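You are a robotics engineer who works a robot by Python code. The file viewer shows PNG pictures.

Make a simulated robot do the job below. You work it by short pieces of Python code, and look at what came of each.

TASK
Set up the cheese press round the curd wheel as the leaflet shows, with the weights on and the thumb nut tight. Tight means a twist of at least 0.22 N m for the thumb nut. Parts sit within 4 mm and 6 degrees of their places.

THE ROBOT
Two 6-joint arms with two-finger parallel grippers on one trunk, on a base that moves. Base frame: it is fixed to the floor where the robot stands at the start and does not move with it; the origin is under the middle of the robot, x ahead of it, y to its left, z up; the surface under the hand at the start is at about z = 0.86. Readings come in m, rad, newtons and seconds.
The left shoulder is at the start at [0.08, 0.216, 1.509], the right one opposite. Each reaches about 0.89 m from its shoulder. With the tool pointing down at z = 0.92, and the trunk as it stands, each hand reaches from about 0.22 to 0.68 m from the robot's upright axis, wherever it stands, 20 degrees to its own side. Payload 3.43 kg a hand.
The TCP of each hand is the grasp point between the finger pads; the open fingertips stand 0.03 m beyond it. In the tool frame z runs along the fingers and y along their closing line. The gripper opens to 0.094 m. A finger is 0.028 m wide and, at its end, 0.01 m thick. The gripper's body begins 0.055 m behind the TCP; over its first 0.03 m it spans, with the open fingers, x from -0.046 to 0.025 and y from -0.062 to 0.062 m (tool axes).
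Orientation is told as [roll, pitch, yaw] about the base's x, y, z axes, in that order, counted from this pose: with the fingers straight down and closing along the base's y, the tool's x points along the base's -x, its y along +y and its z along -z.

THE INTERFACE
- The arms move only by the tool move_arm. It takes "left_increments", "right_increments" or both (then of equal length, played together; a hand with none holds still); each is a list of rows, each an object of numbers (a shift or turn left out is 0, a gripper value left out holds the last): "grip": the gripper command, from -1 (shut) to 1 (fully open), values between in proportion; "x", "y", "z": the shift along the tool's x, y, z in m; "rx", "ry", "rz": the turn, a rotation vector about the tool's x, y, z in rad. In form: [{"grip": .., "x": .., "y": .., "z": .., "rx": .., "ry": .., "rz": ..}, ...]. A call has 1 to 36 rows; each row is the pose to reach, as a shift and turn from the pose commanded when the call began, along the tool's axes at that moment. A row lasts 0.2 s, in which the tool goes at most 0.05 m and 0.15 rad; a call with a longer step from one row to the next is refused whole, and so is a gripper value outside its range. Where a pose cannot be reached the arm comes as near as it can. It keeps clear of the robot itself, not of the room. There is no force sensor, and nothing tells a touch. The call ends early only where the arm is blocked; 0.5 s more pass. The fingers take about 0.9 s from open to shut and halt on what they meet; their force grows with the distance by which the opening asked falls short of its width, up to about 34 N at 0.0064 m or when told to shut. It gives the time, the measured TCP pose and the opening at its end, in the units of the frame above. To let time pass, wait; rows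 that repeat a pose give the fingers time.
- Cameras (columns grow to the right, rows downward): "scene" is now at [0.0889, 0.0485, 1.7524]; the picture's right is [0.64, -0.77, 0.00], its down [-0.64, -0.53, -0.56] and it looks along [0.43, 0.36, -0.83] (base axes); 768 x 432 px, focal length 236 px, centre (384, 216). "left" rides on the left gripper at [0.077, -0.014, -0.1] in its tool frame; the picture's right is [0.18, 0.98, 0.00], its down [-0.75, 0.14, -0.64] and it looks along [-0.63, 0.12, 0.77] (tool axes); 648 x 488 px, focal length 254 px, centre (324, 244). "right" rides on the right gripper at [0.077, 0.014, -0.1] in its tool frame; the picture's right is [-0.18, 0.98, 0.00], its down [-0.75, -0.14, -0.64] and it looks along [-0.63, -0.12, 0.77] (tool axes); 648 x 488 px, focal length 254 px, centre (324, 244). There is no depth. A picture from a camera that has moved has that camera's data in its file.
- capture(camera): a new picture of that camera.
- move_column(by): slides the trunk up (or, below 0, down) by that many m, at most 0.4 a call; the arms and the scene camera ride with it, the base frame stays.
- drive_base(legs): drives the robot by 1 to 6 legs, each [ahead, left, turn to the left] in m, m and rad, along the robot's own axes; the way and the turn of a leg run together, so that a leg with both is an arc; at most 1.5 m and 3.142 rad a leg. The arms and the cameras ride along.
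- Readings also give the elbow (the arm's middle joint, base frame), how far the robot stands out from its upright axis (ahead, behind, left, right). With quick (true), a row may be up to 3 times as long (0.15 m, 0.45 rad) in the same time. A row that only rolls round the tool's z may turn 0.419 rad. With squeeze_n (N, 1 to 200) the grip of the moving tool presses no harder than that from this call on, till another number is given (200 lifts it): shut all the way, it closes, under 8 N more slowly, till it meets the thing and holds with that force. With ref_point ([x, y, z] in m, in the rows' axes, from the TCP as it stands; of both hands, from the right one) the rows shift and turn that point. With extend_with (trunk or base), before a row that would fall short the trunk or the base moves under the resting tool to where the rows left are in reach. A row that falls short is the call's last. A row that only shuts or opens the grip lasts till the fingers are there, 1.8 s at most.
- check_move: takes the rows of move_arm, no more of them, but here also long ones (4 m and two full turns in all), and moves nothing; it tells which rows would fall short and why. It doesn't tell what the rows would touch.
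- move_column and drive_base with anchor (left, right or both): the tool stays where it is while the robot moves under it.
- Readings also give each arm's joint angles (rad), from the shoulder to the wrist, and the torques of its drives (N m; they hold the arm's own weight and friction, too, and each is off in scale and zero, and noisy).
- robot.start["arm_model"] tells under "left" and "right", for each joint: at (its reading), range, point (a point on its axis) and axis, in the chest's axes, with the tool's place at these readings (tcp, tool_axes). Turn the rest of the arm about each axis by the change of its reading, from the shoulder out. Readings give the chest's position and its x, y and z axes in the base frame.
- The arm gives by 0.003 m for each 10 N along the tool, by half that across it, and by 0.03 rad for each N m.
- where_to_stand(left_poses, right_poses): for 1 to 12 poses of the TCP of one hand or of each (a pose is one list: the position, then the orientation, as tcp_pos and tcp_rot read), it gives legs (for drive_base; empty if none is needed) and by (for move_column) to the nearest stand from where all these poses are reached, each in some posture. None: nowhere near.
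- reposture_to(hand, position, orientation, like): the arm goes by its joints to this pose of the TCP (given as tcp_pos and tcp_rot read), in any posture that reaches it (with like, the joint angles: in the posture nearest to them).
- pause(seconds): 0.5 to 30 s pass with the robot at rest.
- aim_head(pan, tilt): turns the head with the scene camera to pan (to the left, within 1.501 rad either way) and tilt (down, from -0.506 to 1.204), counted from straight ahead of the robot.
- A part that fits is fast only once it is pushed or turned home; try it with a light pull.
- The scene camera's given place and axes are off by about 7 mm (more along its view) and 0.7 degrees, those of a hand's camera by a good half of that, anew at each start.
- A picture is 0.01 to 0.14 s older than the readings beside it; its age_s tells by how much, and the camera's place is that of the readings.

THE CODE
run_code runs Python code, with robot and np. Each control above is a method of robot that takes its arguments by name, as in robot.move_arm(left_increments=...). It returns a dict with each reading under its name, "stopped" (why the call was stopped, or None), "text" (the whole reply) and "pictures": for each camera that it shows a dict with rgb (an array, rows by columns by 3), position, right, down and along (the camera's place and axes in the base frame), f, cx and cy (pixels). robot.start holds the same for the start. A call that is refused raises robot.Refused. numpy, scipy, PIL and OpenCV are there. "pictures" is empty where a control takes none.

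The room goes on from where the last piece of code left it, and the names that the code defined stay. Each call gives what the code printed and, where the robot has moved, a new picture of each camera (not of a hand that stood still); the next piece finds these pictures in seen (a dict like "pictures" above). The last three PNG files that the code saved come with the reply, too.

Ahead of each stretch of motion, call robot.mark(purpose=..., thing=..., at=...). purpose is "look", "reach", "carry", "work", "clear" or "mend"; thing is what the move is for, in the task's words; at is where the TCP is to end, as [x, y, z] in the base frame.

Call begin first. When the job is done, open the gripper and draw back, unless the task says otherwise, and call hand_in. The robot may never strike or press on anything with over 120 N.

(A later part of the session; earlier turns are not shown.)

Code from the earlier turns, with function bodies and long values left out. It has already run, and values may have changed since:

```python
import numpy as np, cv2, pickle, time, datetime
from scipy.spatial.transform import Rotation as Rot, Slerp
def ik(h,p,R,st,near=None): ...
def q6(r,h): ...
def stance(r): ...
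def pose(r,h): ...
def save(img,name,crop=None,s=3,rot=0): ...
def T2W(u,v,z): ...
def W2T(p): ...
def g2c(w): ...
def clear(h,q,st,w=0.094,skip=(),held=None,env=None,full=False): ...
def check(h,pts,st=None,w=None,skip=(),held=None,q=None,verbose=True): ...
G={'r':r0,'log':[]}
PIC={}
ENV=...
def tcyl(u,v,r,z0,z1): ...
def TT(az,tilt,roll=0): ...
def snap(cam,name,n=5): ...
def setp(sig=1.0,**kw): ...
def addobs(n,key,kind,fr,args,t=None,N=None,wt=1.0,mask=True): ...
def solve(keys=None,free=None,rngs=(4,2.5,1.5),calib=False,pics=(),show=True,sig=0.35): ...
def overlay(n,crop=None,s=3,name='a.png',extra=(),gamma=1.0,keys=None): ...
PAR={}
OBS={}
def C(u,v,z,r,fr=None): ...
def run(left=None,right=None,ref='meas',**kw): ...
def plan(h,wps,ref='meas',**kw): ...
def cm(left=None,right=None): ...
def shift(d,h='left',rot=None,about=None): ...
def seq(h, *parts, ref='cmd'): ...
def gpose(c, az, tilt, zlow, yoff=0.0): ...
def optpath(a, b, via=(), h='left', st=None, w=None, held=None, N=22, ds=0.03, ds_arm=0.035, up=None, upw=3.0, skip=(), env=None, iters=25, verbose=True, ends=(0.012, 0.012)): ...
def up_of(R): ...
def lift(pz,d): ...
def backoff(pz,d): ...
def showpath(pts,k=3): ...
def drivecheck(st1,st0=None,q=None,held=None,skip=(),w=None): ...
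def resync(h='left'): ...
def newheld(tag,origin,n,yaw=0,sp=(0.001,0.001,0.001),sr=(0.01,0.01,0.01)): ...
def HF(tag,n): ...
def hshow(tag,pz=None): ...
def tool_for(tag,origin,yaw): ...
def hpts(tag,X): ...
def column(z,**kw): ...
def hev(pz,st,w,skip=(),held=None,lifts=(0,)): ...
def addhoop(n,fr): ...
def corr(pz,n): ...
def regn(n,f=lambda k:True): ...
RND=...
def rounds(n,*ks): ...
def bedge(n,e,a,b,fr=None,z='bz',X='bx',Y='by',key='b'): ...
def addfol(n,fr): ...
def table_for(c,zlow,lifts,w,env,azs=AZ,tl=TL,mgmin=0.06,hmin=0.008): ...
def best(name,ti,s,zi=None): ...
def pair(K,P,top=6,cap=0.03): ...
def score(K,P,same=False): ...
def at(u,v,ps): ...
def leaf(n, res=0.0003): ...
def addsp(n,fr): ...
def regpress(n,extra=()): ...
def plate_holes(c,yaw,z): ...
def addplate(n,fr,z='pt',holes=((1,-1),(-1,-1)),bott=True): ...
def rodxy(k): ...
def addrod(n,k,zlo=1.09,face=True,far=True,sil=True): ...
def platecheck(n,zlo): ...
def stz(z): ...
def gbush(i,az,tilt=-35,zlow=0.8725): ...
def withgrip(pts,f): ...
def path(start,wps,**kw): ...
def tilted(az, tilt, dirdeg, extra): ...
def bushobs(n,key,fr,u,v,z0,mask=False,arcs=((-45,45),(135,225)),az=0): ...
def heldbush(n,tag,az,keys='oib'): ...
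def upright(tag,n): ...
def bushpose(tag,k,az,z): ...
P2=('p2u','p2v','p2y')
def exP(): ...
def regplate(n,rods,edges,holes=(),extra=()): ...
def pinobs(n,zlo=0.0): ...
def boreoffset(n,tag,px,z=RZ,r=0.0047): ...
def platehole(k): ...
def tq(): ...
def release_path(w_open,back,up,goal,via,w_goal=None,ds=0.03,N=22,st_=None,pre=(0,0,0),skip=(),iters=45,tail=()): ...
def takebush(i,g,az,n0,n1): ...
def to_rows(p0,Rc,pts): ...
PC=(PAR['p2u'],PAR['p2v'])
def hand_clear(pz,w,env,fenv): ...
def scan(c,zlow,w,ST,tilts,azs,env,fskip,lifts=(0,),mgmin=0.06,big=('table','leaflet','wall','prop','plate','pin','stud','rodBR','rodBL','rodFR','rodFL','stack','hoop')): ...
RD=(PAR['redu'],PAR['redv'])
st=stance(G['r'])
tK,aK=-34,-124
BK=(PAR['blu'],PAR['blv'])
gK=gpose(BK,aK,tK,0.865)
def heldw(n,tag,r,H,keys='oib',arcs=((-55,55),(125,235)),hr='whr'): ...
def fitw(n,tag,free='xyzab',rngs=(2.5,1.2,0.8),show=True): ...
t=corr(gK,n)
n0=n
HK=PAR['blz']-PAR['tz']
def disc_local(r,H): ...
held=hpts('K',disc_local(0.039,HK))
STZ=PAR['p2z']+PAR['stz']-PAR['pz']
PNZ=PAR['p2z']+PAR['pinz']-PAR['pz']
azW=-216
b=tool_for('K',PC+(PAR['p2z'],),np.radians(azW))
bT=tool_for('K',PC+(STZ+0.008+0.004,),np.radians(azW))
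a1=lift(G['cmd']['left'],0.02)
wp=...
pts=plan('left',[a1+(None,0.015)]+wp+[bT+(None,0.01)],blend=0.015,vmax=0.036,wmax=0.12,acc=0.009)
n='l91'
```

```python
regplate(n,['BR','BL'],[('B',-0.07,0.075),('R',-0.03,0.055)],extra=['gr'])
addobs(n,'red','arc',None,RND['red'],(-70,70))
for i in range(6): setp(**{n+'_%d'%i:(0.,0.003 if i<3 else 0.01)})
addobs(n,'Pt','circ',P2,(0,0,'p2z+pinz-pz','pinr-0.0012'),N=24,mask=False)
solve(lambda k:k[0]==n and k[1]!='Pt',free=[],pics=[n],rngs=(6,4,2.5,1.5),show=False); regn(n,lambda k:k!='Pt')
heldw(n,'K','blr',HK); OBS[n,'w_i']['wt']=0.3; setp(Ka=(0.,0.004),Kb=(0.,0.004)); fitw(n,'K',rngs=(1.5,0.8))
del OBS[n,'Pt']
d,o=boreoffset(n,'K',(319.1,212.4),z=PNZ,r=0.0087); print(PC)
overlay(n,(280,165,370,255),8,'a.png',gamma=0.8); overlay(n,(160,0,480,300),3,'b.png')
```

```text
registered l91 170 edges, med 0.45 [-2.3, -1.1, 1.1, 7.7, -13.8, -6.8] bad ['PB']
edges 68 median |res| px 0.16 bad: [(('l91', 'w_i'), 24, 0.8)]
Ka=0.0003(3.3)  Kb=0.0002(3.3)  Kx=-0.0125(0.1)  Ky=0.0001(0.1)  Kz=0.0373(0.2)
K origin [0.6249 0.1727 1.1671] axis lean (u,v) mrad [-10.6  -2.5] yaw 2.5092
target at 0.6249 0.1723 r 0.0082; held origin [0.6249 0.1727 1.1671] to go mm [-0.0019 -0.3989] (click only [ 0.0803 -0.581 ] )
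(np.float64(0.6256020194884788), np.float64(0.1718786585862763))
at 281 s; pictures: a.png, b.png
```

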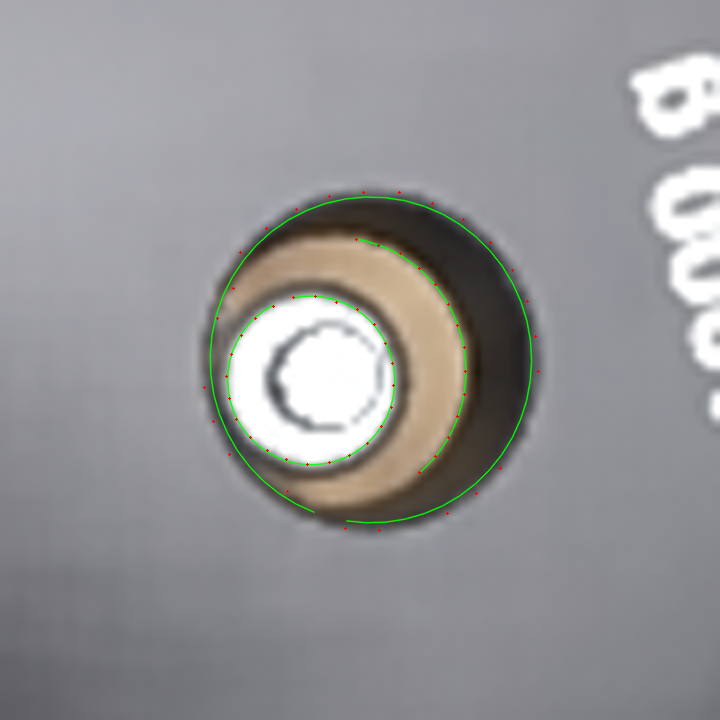

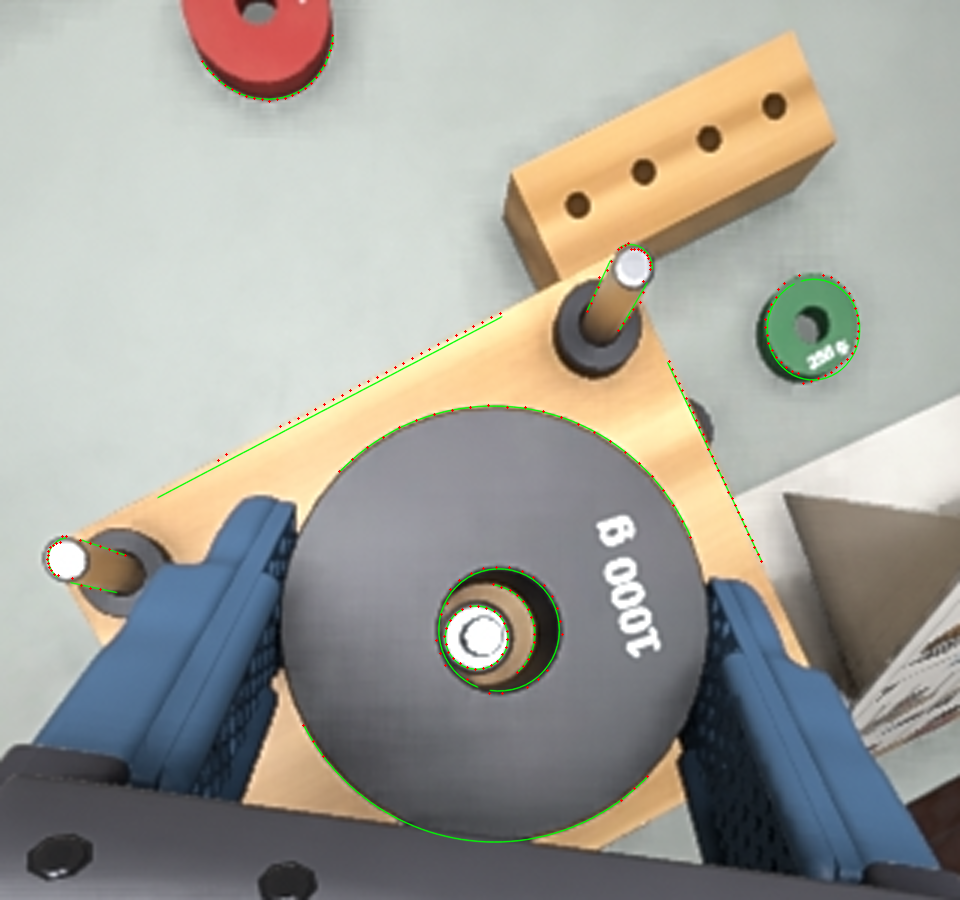

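```python
del OBS[n,'red']
for i in range(6): setp(**{n+'_%d'%i:(0.,0.003 if i<3 else 0.008)})
regn(n,lambda k:k[:2]!='w_' and k!='q')
fitw(n,'K',rngs=(1.5,0.8))
d,o=boreoffset(n,'K',(319.1,212.4),z=PNZ,r=0.0084); print(PC)
overlay(n,(160,0,480,300),3,'b.png',extra=[C(*RD,PAR['redz'],PAR['redr'])])
```

```text
registered l91 161 edges, med 0.38 [-0.7, -0.2, 1.7, -0.2, 2.9, -3.9] bad ['RBRa', 'RBLs-1']
edges 67 median |res| px 0.16 bad: [(('l91', 'w_i'), 23, 0.8)]
Ka=0.0002(3.3)  Kb=0.0002(3.3)  Kx=-0.0125(0.1)  Ky=0.0001(0.1)  Kz=0.0373(0.2)
K origin [0.6261 0.1728 1.1675] axis lean (u,v) mrad [ 7.9 -1.6] yaw 2.5122
target at 0.6254 0.1724 r 0.0082; held origin [0.6261 0.1728 1.1675] to go mm [-0.6454 -0.436 ] (click only [-0.5458 -0.6351] )
(np.float64(0.6256020194884788), np.float64(0.1718786585862763))
at 281 s; pictures: b.png
```

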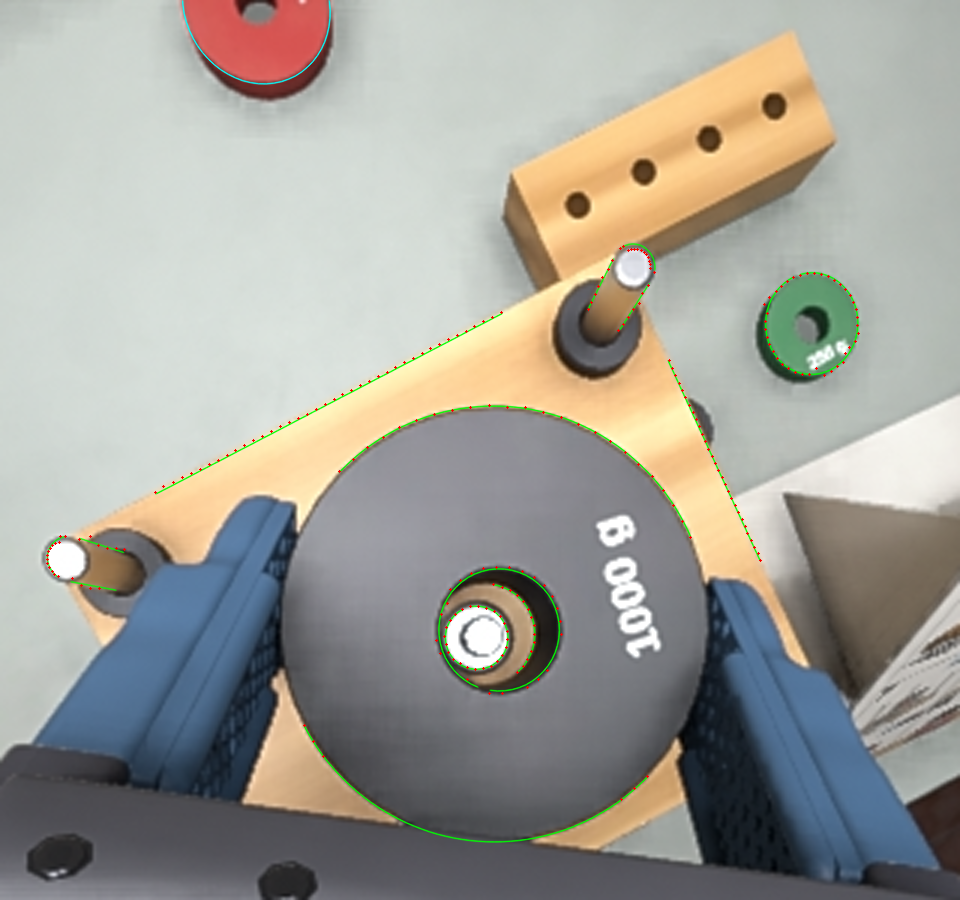

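```python
dd=np.array([-0.0006,-0.0006]); z0=1.1672
pts=plan('left',[shift([dd[0],dd[1],-0.008])+(None,0.01),shift([dd[0],dd[1],1.139-z0])+(None,0.01),shift([dd[0],dd[1],1.127-z0])+(None,0.004)],blend=0.002)
check('left',pts); cm(pts)
run(left=pts); tq()
n='l92'; snap('left',n)
regplate(n,['BR','BL'],[('B',-0.07,0.075),('R',-0.0,0.055)],extra=['gr']); regn(n)
heldw(n,'K','blr',HK,keys='o'); fitw(n,'K','xyz',rngs=(1.5,0.8))
overlay(n,(280,165,370,255),8,'a.png',gamma=0.8,extra=[C(*PC,PNZ,0.0084),C(*PC,STZ,0.0047)]); overlay(n,(130,0,480,300),3,'b.png')
```

```text
left rows 6 joint margin (0.202, 0, array([ 0.3882,  0.2601,  2.0887, -0.2669, -1.8047, -2.7996])) max dq (0.04, 0) 
  clear [(0.0274, 'fing', 'pin', 5), (0.0324, 'fing', 'stud', 1), (0.0527, 'fing', 'rodFR', 5), (0.0551, 'fing', 'rodBL', 5), (0.0575, 'fing', 'plate', 5)]
every row is in reach
left T [0.6153 0.178  1.164 ] vs aim mm [-1.4  0.8  1.7] vs cmd [-1.4  0.8  1.7] rot mrad [ 0.7  0.5 -6.2] w 0.0777 chest z 1.5073 t 282.8
torques [-0.39, 15.68, 0.21, 8.94, -0.34, 1.13, 0.07] before [-0.74, 16.23, 0.11, 8.14, -0.42, 1.18, 0.0]
registered l92 171 edges, med 0.24 [0.7, 0.9, 0.7, -1.0, 1.5, -4.3] bad []
edges 30 median |res| px 0.08 bad: []
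Kx=-0.0125(0.1)  Ky=0.0001(0.1)  Kz=0.0373(0.2)
K origin [0.6244 0.1724 1.1268] axis lean (u,v) mrad [3.4 0.5] yaw 2.5035
at 283 s; pictures: scene, left, a.png, b.png
```

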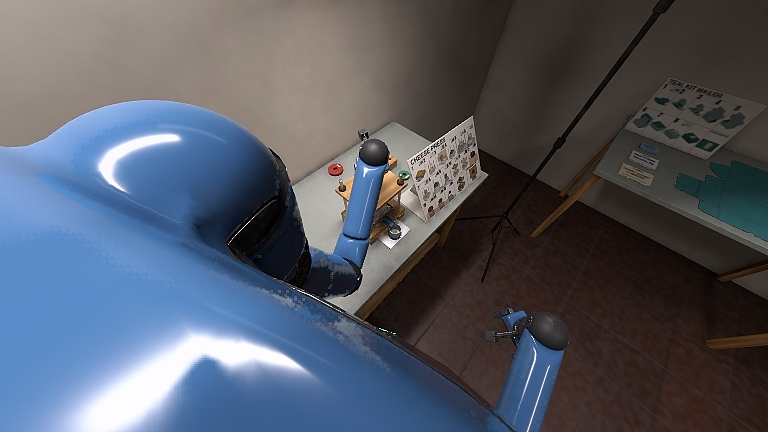

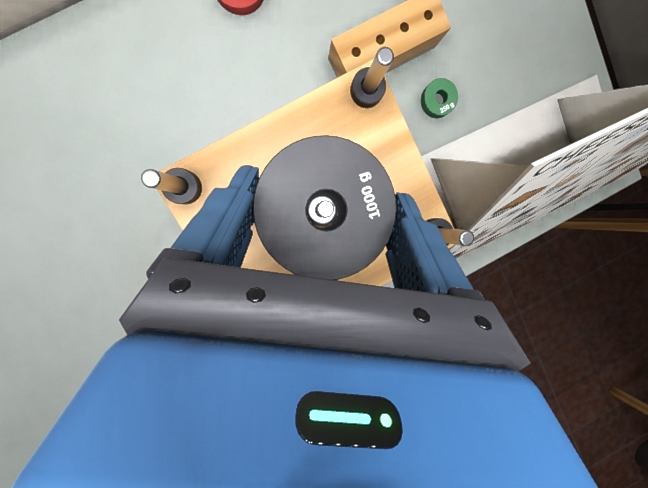

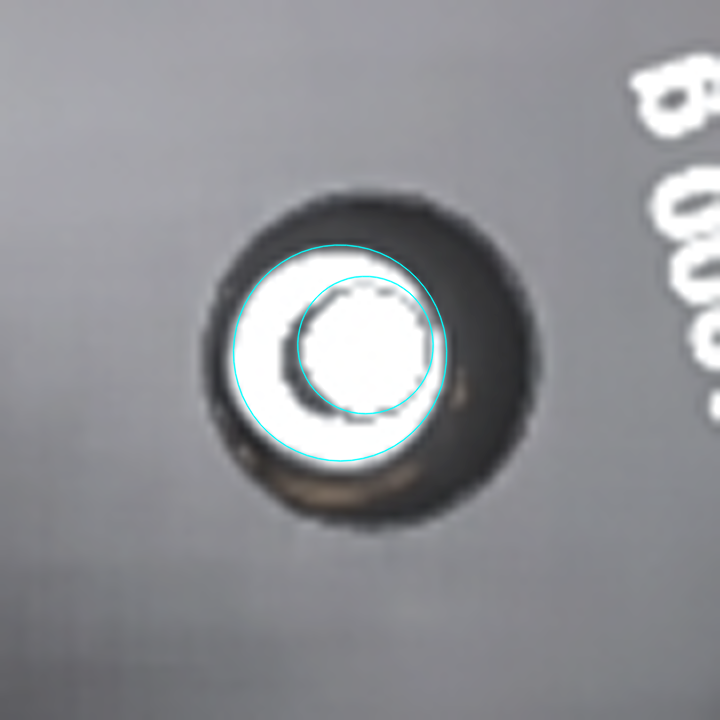

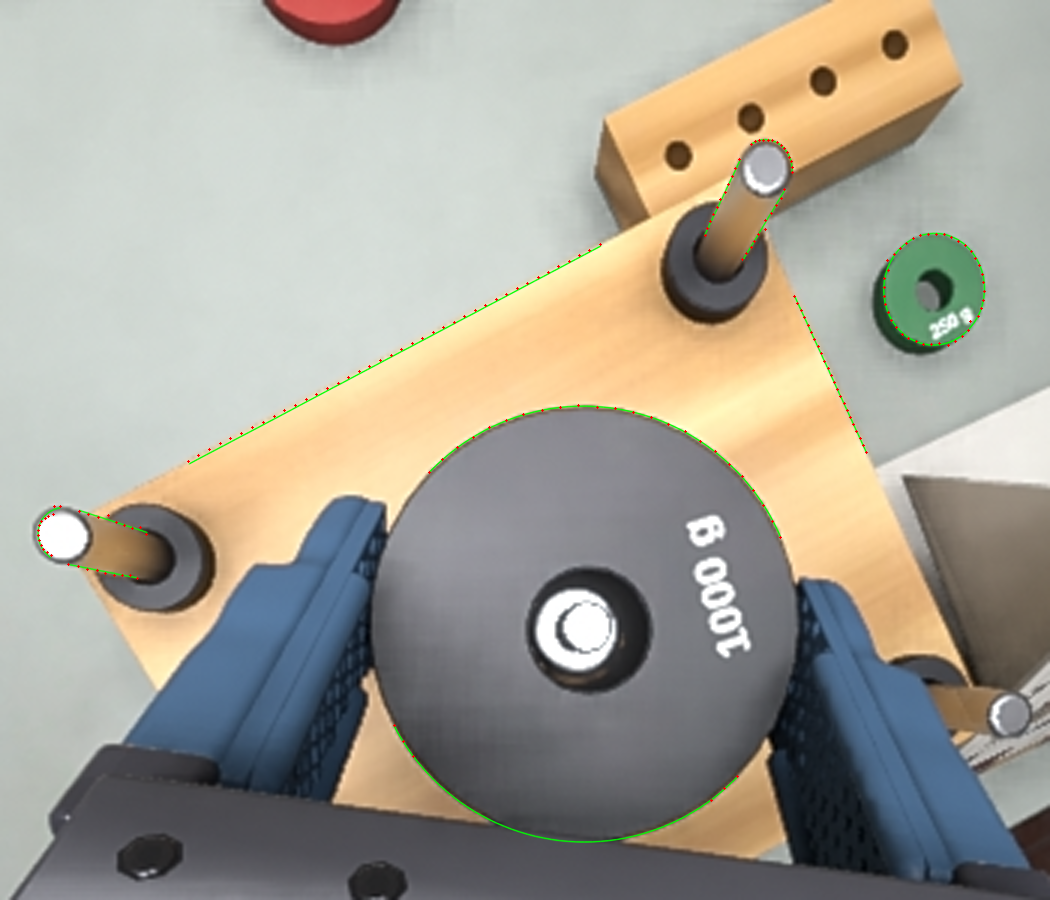

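```python
dd=np.array([0.0006,-0.0004]); z0=1.1268
pts=plan('left',[shift([dd[0],dd[1],-0.005])+(None,0.012),shift([dd[0],dd[1],1.078-z0])+(None,0.014),shift([dd[0],dd[1],1.0712-z0])+(None,0.003)],blend=0.002)
check('left',pts); cm(pts)
run(left=pts); tq()
n='l93'; snap('left',n)
regplate(n,['BR','BL','FR'],[('B',-0.07,0.075),('R',-0.03,0.055)],extra=['gr']); regn(n)
heldw(n,'K','blr',HK,keys='o'); fitw(n,'K','xyz',rngs=(1.5,0.8))
overlay(n,(280,165,370,255),8,'a.png',gamma=0.8,extra=[C(*PC,PNZ,0.0084),C(*PC,STZ,0.0047)]); overlay(n,(70,0,560,300),2,'b.png')
```

```text
left rows 6 joint margin (0.237, 0, array([ 0.3887,  0.1929,  2.024 , -0.2607, -1.6771, -2.765 ])) max dq (0.04, 0) 
  clear [(0.0019, 'fing', 'plate', 5), (0.019, 'body', 'stud', 5), (0.0205, 'body', 'rodFL', 5), (0.0231, 'fing', 'spacer', 5), (0.0273, 'fing', 'pin', 1)]
every row is in reach
left T [0.6166 0.1777 1.1107] vs aim mm [-0.6  1.   4. ] vs cmd [-0.6  1.   4. ] rot mrad [ -5.6  -1.1 -10. ] w 0.0777 chest z 1.5074 t 284.3
torques [-0.39, 9.8, 0.24, 6.87, -0.35, 0.35, 0.06] before [-0.39, 15.68, 0.21, 8.94, -0.34, 1.13, 0.07]
registered l93 252 edges, med 0.13 [-0.1, 0.4, 0.5, 0.1, 1.5, -0.3] bad []
edges 30 median |res| px 0.18 bad: []
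Kx=-0.0126(0.1)  Ky=-0.0000(0.1)  Kz=0.0375(0.2)
K origin [0.6251 0.1719 1.0731] axis lean (u,v) mrad [0.2 5.5] yaw 2.5056
at 284 s; pictures: scene, left, a.png, b.png
```

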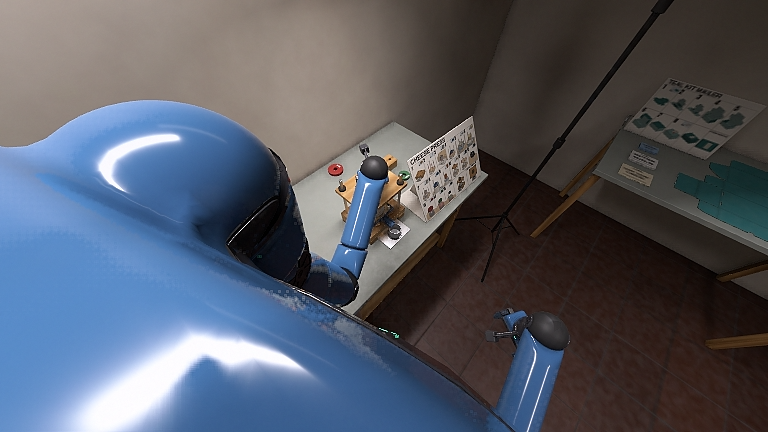

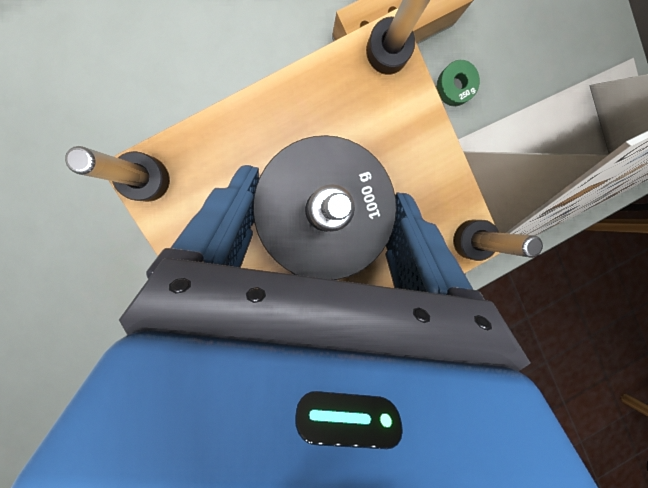

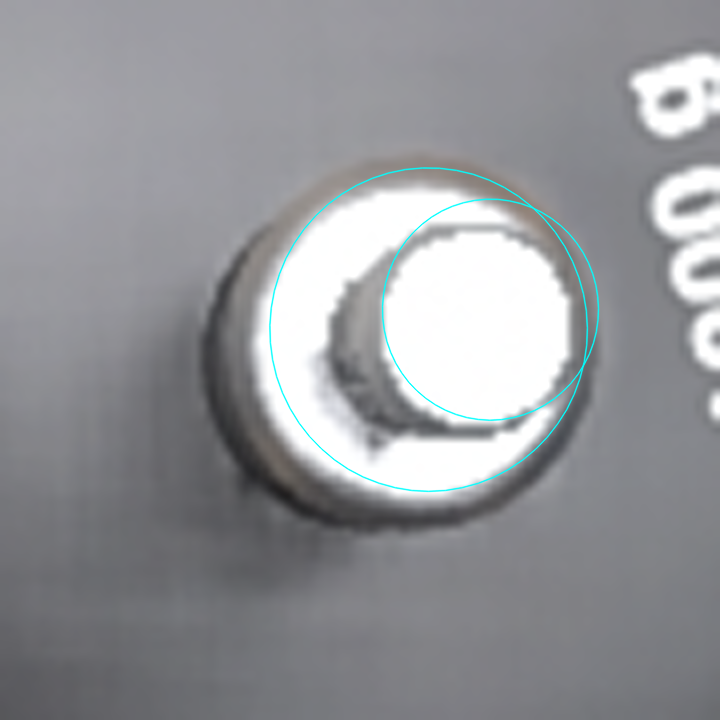

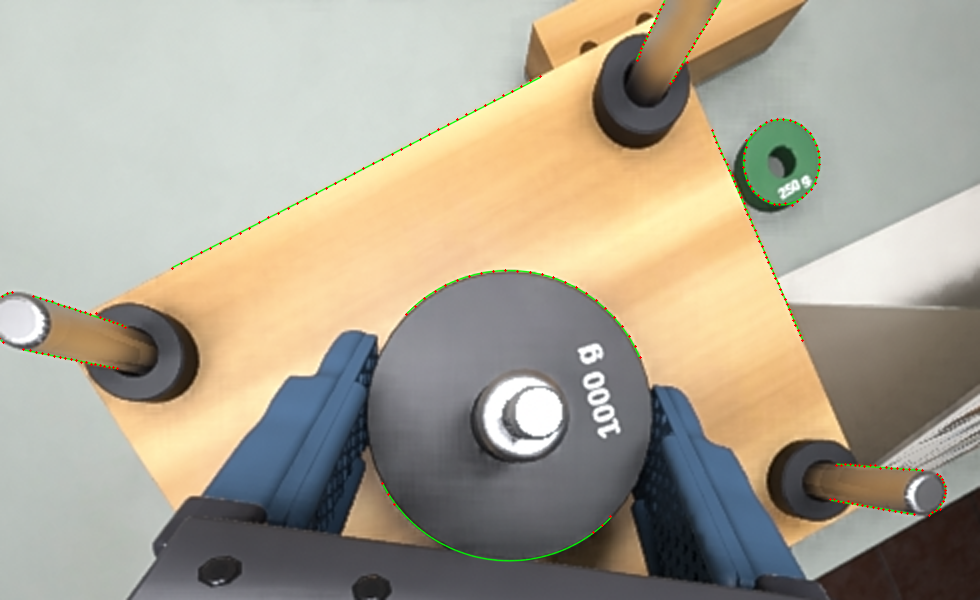

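```python
print(q6(G['r'],'left'))
ENV['black']=tcyl(*PC,0.039,1.07,1.1025)
for t,z in ((-45,1.22),(-45,1.24),(-48,1.25)):
  for az in (115,120,125,130,135,140,145,150):
    g=gpose(RD,az,t,0.8625); q,m=ik('left',*g,stz(z))
    if q is not None: print(t,z,az,round(m,2),q.round(2),clear('left',q,stz(z),0.094,skip=('red','table'),full=True)[:2])
print('place')
for az in (60,70,80,90,100,110,120,130,140,150,160,180):
    pz=gpose(PC,az,-45,1.1022+0.0025); q,m=ik('left',*pz,st); q2,m2=ik('left',*lift(pz,0.075),st)
    print('   ',az,round(m,2),round(m2,2),q2.round(2),clear('left',q,st,0.094,skip=(('fing','black'),),full=True)[:2])
```

```text
[ 0.394  0.136  1.958 -0.253 -1.55  -2.742]
-45 1.22 115 0.11 [ 0.95  1.03  0.57  0.5  -0.97  2.4 ] [(0.0187, 'fing', 'wall'), (0.0372, 'body', 'wall')]
-45 1.22 120 0.18 [ 0.93  0.98  0.67  0.41 -0.97  2.54] [(0.0197, 'fing', 'wall'), (0.0349, 'fore', 'plate')]
-45 1.22 125 0.23 [ 0.91  0.95  0.74  0.33 -0.96  2.68] [(0.0211, 'fing', 'wall'), (0.0293, 'fore', 'plate')]
-45 1.22 130 0.19 [ 0.89  0.92  0.79  0.24 -0.96  2.81] [(0.0229, 'fing', 'wall'), (0.0238, 'fore', 'plate')]
-45 1.22 135 0.06 [ 0.87  0.91  0.82  0.14 -0.95  2.94] [(0.0175, 'fore', 'plate'), (0.0202, 'fore', 'rodBL')]
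-45 1.22 140 -0.07 [ 0.85  0.9   0.83  0.05 -0.95  3.07] [(0.0102, 'fore', 'rodBL'), (0.0118, 'fore', 'plate')]
-45 1.22 145 -0.07 [ 0.83  0.9   0.83 -0.05 -0.95 -3.08] [(0.0, 'fore', 'rodBL'), (0.0071, 'fore', 'plate')]
-45 1.22 150 0.06 [ 0.8   0.91  0.82 -0.14 -0.95 -2.94] [(-0.0102, 'fore', 'rodBL'), (0.0036, 'fore', 'plate')]
-45 1.24 115 0.05 [ 0.95  1.05  0.46  0.53 -0.9   2.35] [(0.0187, 'fing', 'wall'), (0.0358, 'fore', 'plate')]
-45 1.24 120 0.12 [ 0.93  0.99  0.59  0.43 -0.91  2.5 ] [(0.0197, 'fing', 'wall'), (0.0303, 'fore', 'plate')]
-45 1.24 125 0.17 [ 0.91  0.95  0.67  0.34 -0.9   2.65] [(0.0211, 'fing', 'wall'), (0.0238, 'fore', 'plate')]
-45 1.24 130 0.21 [ 0.89  0.92  0.72  0.25 -0.9   2.79] [(0.0177, 'fore', 'plate'), (0.0229, 'fing', 'wall')]
-45 1.24 135 0.07 [ 0.87  0.91  0.76  0.15 -0.89  2.93] [(0.0109, 'fore', 'plate'), (0.0202, 'fore', 'rodBL')]
-45 1.24 140 -0.07 [ 0.85  0.9   0.77  0.05 -0.89  3.07] [(0.0043, 'fore', 'plate'), (0.0103, 'fore', 'rodBL')]
-45 1.24 145 -0.07 [ 0.83  0.9   0.77 -0.05 -0.89 -3.07] [(-0.0013, 'fore', 'plate'), (0.0003, 'fore', 'rodBL')]
-45 1.24 150 0.07 [ 0.8   0.91  0.76 -0.15 -0.89 -2.93] [(-0.0099, 'fore', 'rodBL'), (-0.0055, 'fore', 'plate')]
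-48 1.25 115 0.06 [ 0.96  1.01  0.49  0.59 -0.85  2.29] [(0.0191, 'fing', 'wall'), (0.0391, 'body', 'wall')]
-48 1.25 120 0.14 [ 0.94  0.95  0.62  0.49 -0.85  2.46] [(0.0201, 'fing', 'wall'), (0.0348, 'fore', 'plate')]
-48 1.25 125 0.19 [ 0.92  0.91  0.7   0.38 -0.84  2.61] [(0.0216, 'fing', 'wall'), (0.029, 'fore', 'plate')]
-48 1.25 130 0.24 [ 0.9   0.88  0.75  0.28 -0.83  2.76] [(0.0218, 'fore', 'plate'), (0.0236, 'fing', 'wall')]
-48 1.25 135 0.09 [ 0.87  0.86  0.78  0.17 -0.82  2.91] [(0.0151, 'fore', 'plate'), (0.0213, 'fore', 'rodBL')]
-48 1.25 140 -0.06 [ 0.85  0.86  0.8   0.06 -0.82  3.07] [(0.009, 'fore', 'plate'), (0.0102, 'fore', 'rodBL')]
-48 1.25 145 -0.06 [ 0.83  0.86  0.8  -0.06 -0.82 -3.07] [(-0.0008, 'fore', 'rodBL'), (0.0037, 'fore', 'plate')]
-48 1.25 150 0.09 [ 0.8   0.86  0.78 -0.17 -0.82 -2.92] [(-0.0119, 'fore', 'rodBL'), (-0.0004, 'fore', 'plate')]
place
    60 0.21 0.07 [ 0.83  0.4   1.84  0.85 -1.94  2.15] [(0.0266, 'body', 'rodBL'), (0.0327, 'fing', 'plate')]
    70 0.3 0.15 [ 0.82  0.34  1.94  0.77 -1.86  2.29] [(0.0244, 'body', 'rodBL'), (0.0327, 'fing', 'plate')]
    80 0.4 0.22 [ 0.79  0.28  2.03  0.68 -1.78  2.43] [(0.021, 'body', 'rodBL'), (0.0279, 'body', 'rodFL')]
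    90 0.34 0.29 [ 0.75  0.23  2.1   0.55 -1.71  2.58] [(0.0202, 'body', 'rodBL'), (0.0202, 'body', 'rodFL')]
    100 0.3 0.27 [ 0.69  0.19  2.16  0.41 -1.65  2.73] [(0.0207, 'body', 'rodFL'), (0.0254, 'body', 'rodBL')]
    110 0.16 0.1 [ 0.62  0.16  2.2   0.24 -1.61  2.9 ] [(0.0237, 'body', 'rodFL'), (0.0327, 'fing', 'plate')]
    120 -0.06 -0.07 [ 0.54  0.15  2.22  0.07 -1.59  3.08] [(0.0264, 'body', 'rodFL'), (0.0327, 'fing', 'plate')]
    130 0.0 -0.03 [ 0.46  0.15  2.22 -0.11 -1.59 -3.03] [(0.0277, 'body', 'rodFL'), (0.0327, 'fing', 'plate')]
    140 0.22 0.15 [ 0.38  0.17  2.2  -0.29 -1.62 -2.86] [(0.0263, 'body', 'rodFL'), (0.0327, 'fing', 'plate')]
    150 0.31 0.31 [ 0.31  0.2   2.15 -0.45 -1.67 -2.69] [(0.0233, 'body', 'rodFL'), (0.0327, 'fing', 'plate')]
    160 0.36 0.28 [ 0.26  0.24  2.09 -0.59 -1.73 -2.54] [(0.0207, 'body', 'rodFL'), (0.0327, 'fing', 'plate')]
    180 0.28 0.13 [ 0.2   0.36  1.91 -0.8  -1.88 -2.25] [(0.0292, 'body', 'rodFL'), (0.0312, 'body', 'rodFR')]
at 284 s; pictures: none, as the robot has not moved
```

```python
tR,aR,zc=-45,125,1.22
gR=gpose(RD,aR,tR,0.862); hR=lift(backoff(gR,0.025),0.012); hv=lift(hR,1.508-zc); print(W2T(hv[0]),ik('left',*hv,st))
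via=[(T2W(0.66,0.21,1.225),TT(135,-35,80)),(T2W(0.75,0.21,1.22),TT(133,-37,160)),(T2W(0.83,0.18,1.22),TT(130,-40,250))]
pts,mg,cl,q=release_path(0.094,0.035,0.03,hv,via,skip=(('fing','black'),('fing','plate')),N=30)
drivecheck(stz(zc),q=q,w=0.094)
p2=path(hR,[gR+(None,0.01)]); check('left',p2,st=stz(zc),q=q,w=0.094,skip=('table',))
```

```text
[0.9554 0.132  1.2108] (array([ 0.9225,  0.8816,  0.9635,  0.3049, -1.1178,  2.7207]), np.float64(0.28131310349593175))
optpath it 6 cost 7.39 len 0.37
near start
left rows 9 joint margin (0.236, 8, array([ 0.471 ,  0.2246,  2.094 , -0.1792, -1.7715, -2.2344])) max dq (0.11, 8) 
  clear [(0.019, 'body', 'stud', 0), (0.0205, 'body', 'rodFL', 0), (0.0289, 'fing', 'spacer', 0), (0.0296, 'fing', 'stud', 7), (0.0321, 'body', 'pin', 0)]
rest
left rows 44 joint margin (0.222, 4, array([ 0.5511,  0.2678,  2.0712, -0.1131, -1.7848, -1.7763])) max dq (0.12, 24) 
  clear [(0.0296, 'fing', 'pin', 9), (0.0301, 'fing', 'stud', 0), (0.0312, 'fing', 'wall', 43), (0.0319, 'fing', 'rodBL', 3), (0.034, 'fing', 'black', 0)]
    [0.617 0.177 1.107] lean  34 toward  -36, cam side  -36
    [0.602 0.188 1.164] lean  34 toward  -36, cam side  -35
    [0.618 0.191 1.173] lean  33 toward  -38, cam side  -12
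    [0.638 0.195 1.181] lean  32 toward  -40, cam side   11
    [0.659 0.199 1.189] lean  32 toward  -42, cam side   31
    [0.68  0.201 1.195] lean  32 toward  -43, cam side   49
    [0.701 0.201 1.2  ] lean  33 toward  -45, cam side   68
    [0.721 0.199 1.203] lean  34 toward  -47, cam side   88
    [0.742 0.195 1.205] lean  34 toward  -49, cam side  112
    [0.763 0.19  1.206] lean  35 toward  -51, cam side  138
    [0.785 0.183 1.208] lean  36 toward  -52, cam side  164
    [0.809 0.176 1.208] lean  37 toward  -53, cam side -174
    [0.833 0.169 1.209] lean  39 toward  -54, cam side -155
    [0.858 0.161 1.21 ] lean  40 toward  -55, cam side -138
    [0.885 0.153 1.21 ] lean  42 toward  -55, cam side -120
    [0.911 0.145 1.211] lean  43 toward  -55, cam side -100
    [0.938 0.137 1.211] lean  44 toward  -55, cam side  -75
    [0.955 0.132 1.211] lean  45 toward  -55, cam side  -55
    [0.955 0.132 1.211] lean  45 toward  -55, cam side  -55
every row is in reach
leg [-0.     0.001  0.   ] left (0.0205, 'fing', 'red', np.float64(1.0)) right (0.3113, 'cam', 'table') base 0.023
left rows 4 joint margin (0.231, 3, array([ 0.9119,  0.9461,  0.7399,  0.326 , -0.9633,  2.675 ])) max dq (0.06, 3) 
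  clear [(0.0079, 'fing', 'red', 2), (0.0211, 'fing', 'wall', 3), (0.0295, 'fore', 'plate', 3), (0.0399, 'fore', 'rodBL', 3), (0.045, 'elbow', 'plate', 3)]
at 284 s; pictures: scene
```

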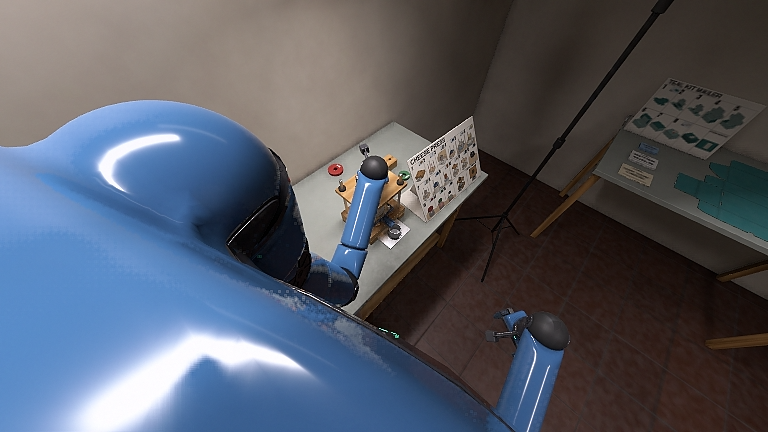

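```python
def release_path(w_open,back,up,goal,via,w_goal=None,ds=0.03,N=22,st_=None,pre=(0,0,0),skip=(),iters=45,tail=(),pk={},v1=0.022):
    a0=shift(list(pre)) if any(pre) else G['cmd']['left']; a1=(a0[0]-a0[1][:,2]*back+[0,0,up],a0[1]); w_goal=w_goal or w_open
    wp=optpath(a1,goal,via=via,w=max(w_open,w_goal),ds=ds,iters=iters,st=st_,N=N)
    P=path(a0,[a1+(None,v1)]+wp+list(tail),blend=0.015,**pk); k=next(i for i,x in enumerate(P) if np.linalg.norm(x[0]-a0[0])>np.linalg.norm(a1[0]-a0[0])+0.004)
    pts=([(a0[0],a0[1],None)] if any(pre) else [])+[(a0[0],a0[1],g2c(w_open))]+[(p,R,g2c(w_open if i<k else w_goal)) for i,(p,R,g) in enumerate(P)]
    print('near start'); check('left',pts[:k+2],skip=skip); print('rest'); mg,cl,dq,q=check('left',pts[k+1:],q=ik('left',*pts[k+1][:2],stance(G['r']),q6(G['r'],'left'))[0]); showpath(pts,3); cm(pts)
    return pts,mg,cl,q
pts,mg,cl,q=release_path(0.094,0.035,0.05,hv,via,skip=(('fing','black'),('fing','plate')),N=30,ds=0.045,pre=(0,0,0.002),pk=dict(wmax=0.146,vmax=0.046))
print(len(pts),max((Rot.from_matrix(a[1].T@b[1]).magnitude()) for a,b in zip(pts[:-1],pts[1:])))
```

```text
optpath it 3 cost 7.51 len 0.38
near start
left rows 7 joint margin (0.197, 6, array([ 0.3908,  0.2214,  2.1389, -0.246 , -1.8105, -2.6855])) max dq (0.08, 6) 
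  clear [(0.0203, 'body', 'stud', 0), (0.0219, 'body', 'rodFL', 0), (0.0247, 'fing', 'spacer', 0), (0.0273, 'fing', 'pin', 0), (0.0329, 'fing', 'stud', 0)]
rest
left rows 43 joint margin (0.186, 6, array([ 0.5387,  0.2771,  2.1315, -0.1076, -1.8213, -1.9243])) max dq (0.14, 14) 
  clear [(0.0312, 'fing', 'wall', 42), (0.0443, 'fing', 'stud', 1), (0.0449, 'fing', 'rodBL', 9), (0.0459, 'fing', 'pin', 2), (0.0536, 'fing', 'black', 1)]
    [0.617 0.177 1.109] lean  34 toward  -36, cam side  -36
    [0.61  0.182 1.146] lean  34 toward  -36, cam side  -36
    [0.606 0.188 1.191] lean  34 toward  -38, cam side  -28
    [0.625 0.191 1.202] lean  34 toward  -43, cam side   -1
    [0.65  0.199 1.211] lean  34 toward  -44, cam side   23
    [0.678 0.206 1.217] lean  35 toward  -44, cam side   44
    [0.705 0.211 1.219] lean  35 toward  -45, cam side   64
    [0.728 0.209 1.219] lean  35 toward  -46, cam side   87
    [0.751 0.204 1.219] lean  36 toward  -48, cam side  114
    [0.775 0.196 1.218] lean  37 toward  -49, cam side  145
    [0.799 0.188 1.217] lean  38 toward  -51, cam side  173
    [0.824 0.179 1.216] lean  39 toward  -52, cam side -163
    [0.85  0.169 1.215] lean  40 toward  -53, cam side -144
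    [0.877 0.159 1.213] lean  41 toward  -54, cam side -125
    [0.906 0.148 1.212] lean  42 toward  -55, cam side -104
    [0.936 0.138 1.211] lean  44 toward  -56, cam side  -75
    [0.955 0.132 1.211] lean  45 toward  -55, cam side  -55
    [0.955 0.132 1.211] lean  45 toward  -55, cam side  -55
every row is in reach
49 0.14496241195527312
at 284 s; pictures: scene
```

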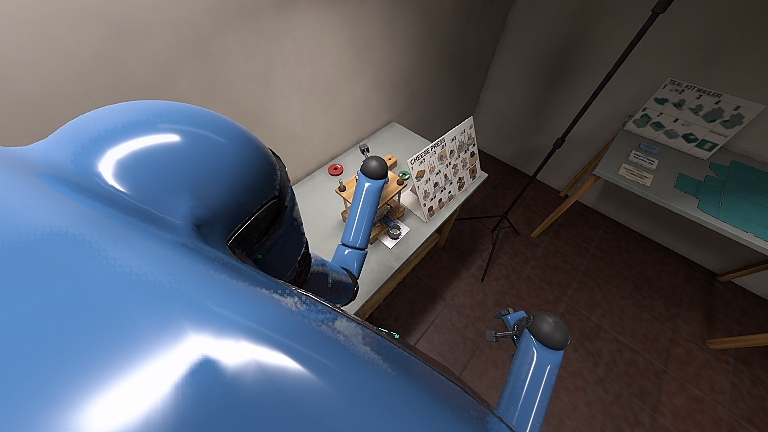

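```python
robot.mark(purpose='reach',thing='red 500 g weight',at=[float(x) for x in gR[0]])
run(left=pts)
print(q6(G['r'],'left')); drivecheck(stz(zc),w=0.094)
n='l94'; snap('left',n); save(PIC[n],'a.png',None,2)
snap('scene','s13'); save(PIC['s13'],'c.png',(280,110,440,260),6)
```

```text
left T [0.9558 0.1308 1.212 ] vs aim mm [ 0.4 -1.2  1.2] vs cmd [ 0.4 -1.2  1.2] rot mrad [-0.5 -0.3 -4.7] w 0.0939 chest z 1.5073 t 295.9
[ 0.922  0.881  0.967  0.305 -1.121  2.719]
leg [0. 0. 0.] left (0.0216, 'fing', 'red', np.float64(1.0)) right (0.3113, 'cam', 'table') base 0.023
at 296 s; pictures: scene, left, a.png, c.png
```

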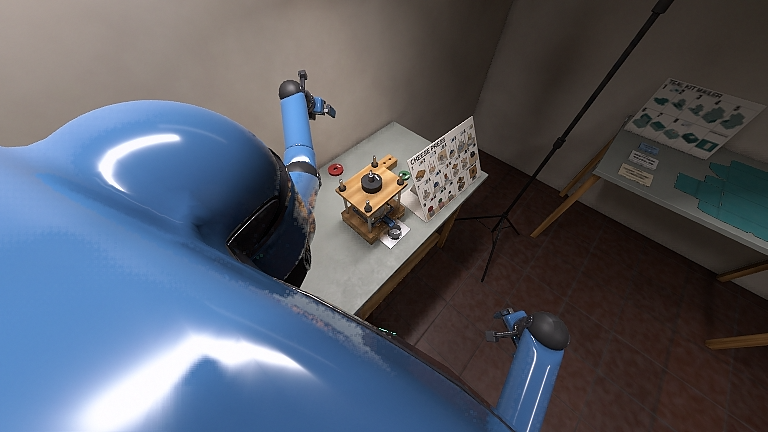

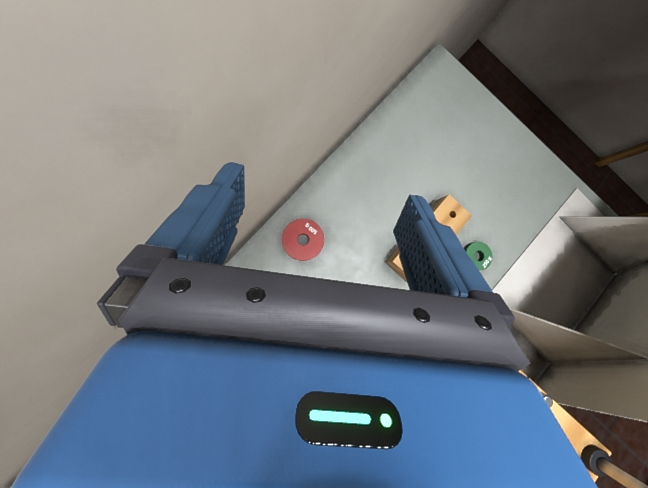

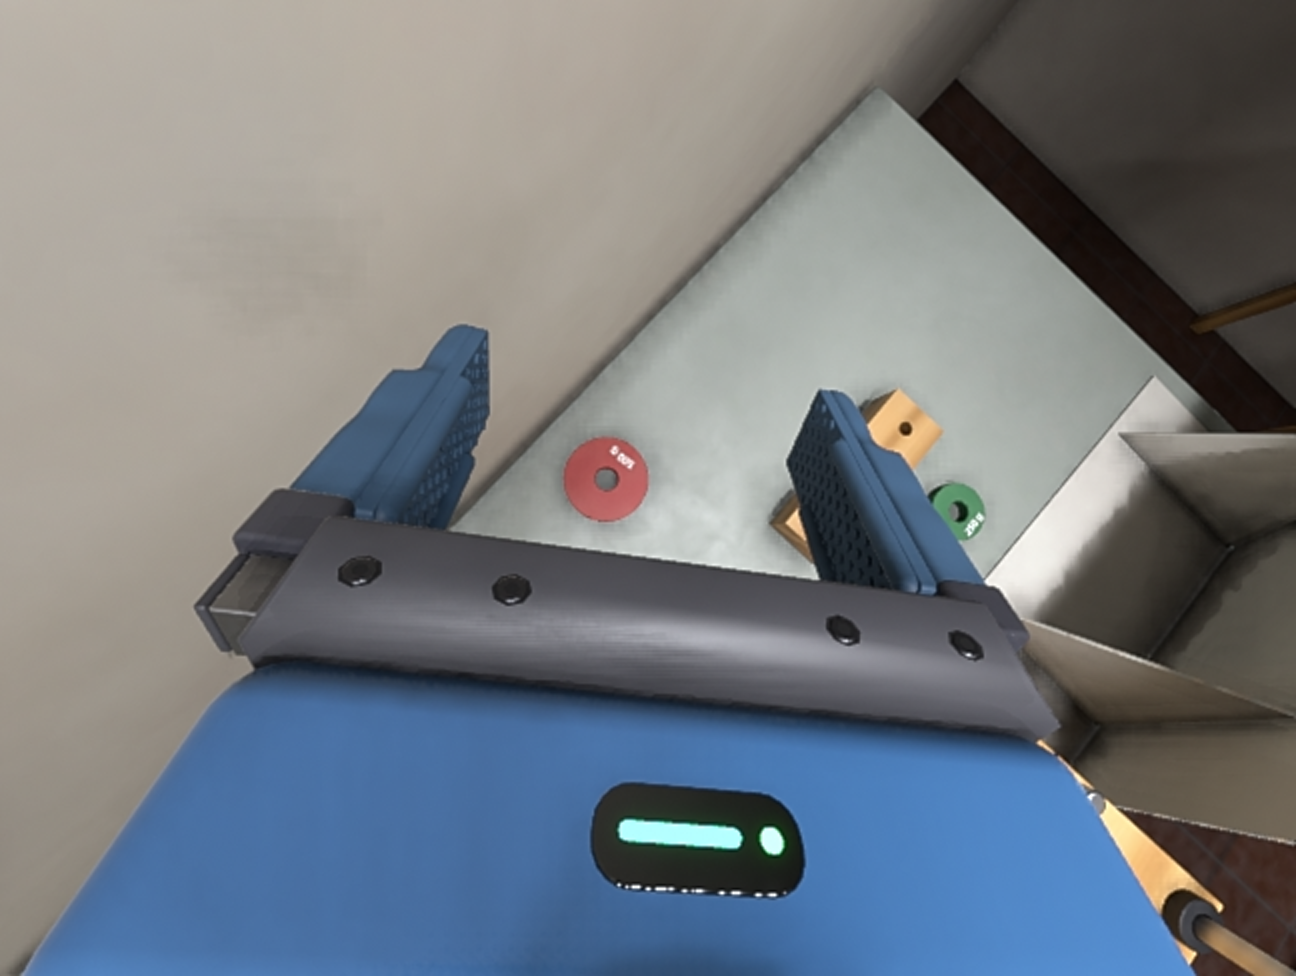

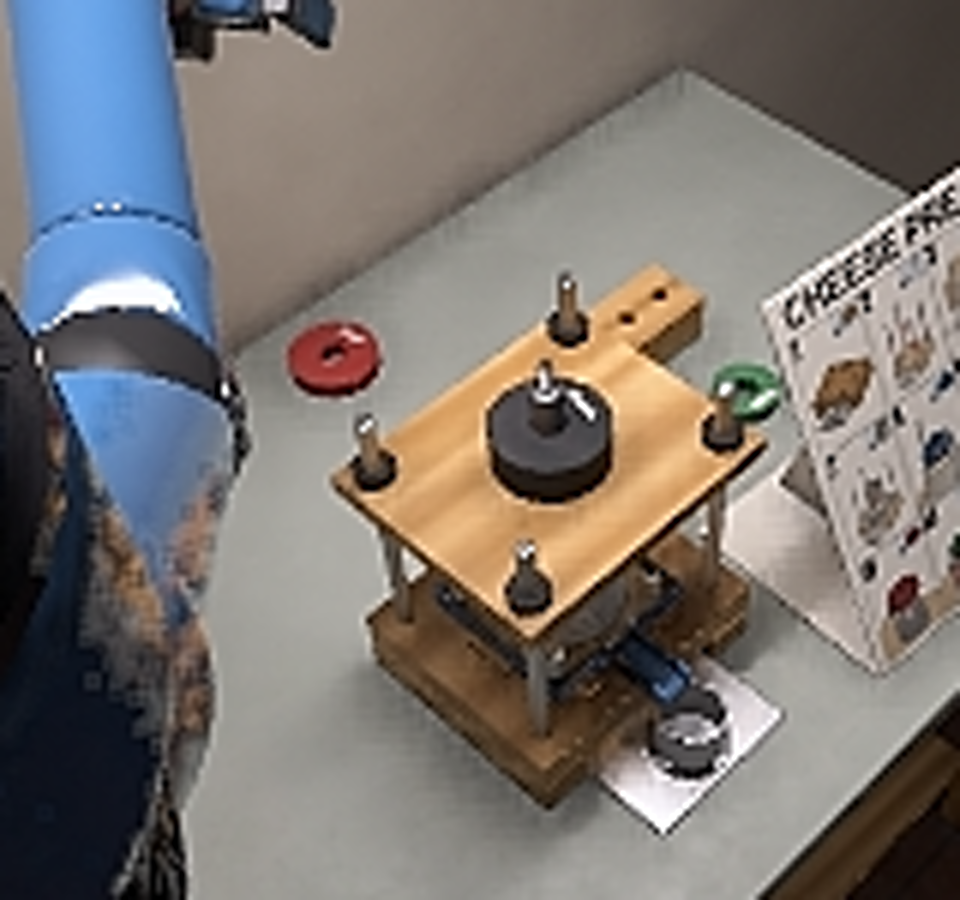

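```python
print(W2T(pose(G['r'],'right')[0]))
column(zc); resync()
n='l95'; snap('left',n); save(PIC[n],'a.png',None,2)
snap('scene','s14'); save(PIC['s14'],'c.png',(240,70,440,260),5)
```

```text
[-0.0075  0.2335  0.9915]
stance [  0.13     0.6474 -85.417    1.2215] left T [0.9551 0.1324 0.9251] vs cmd [-0.3  0.4  2.3] t 300.0
at 300 s; pictures: scene, right, left, a.png, c.png
```

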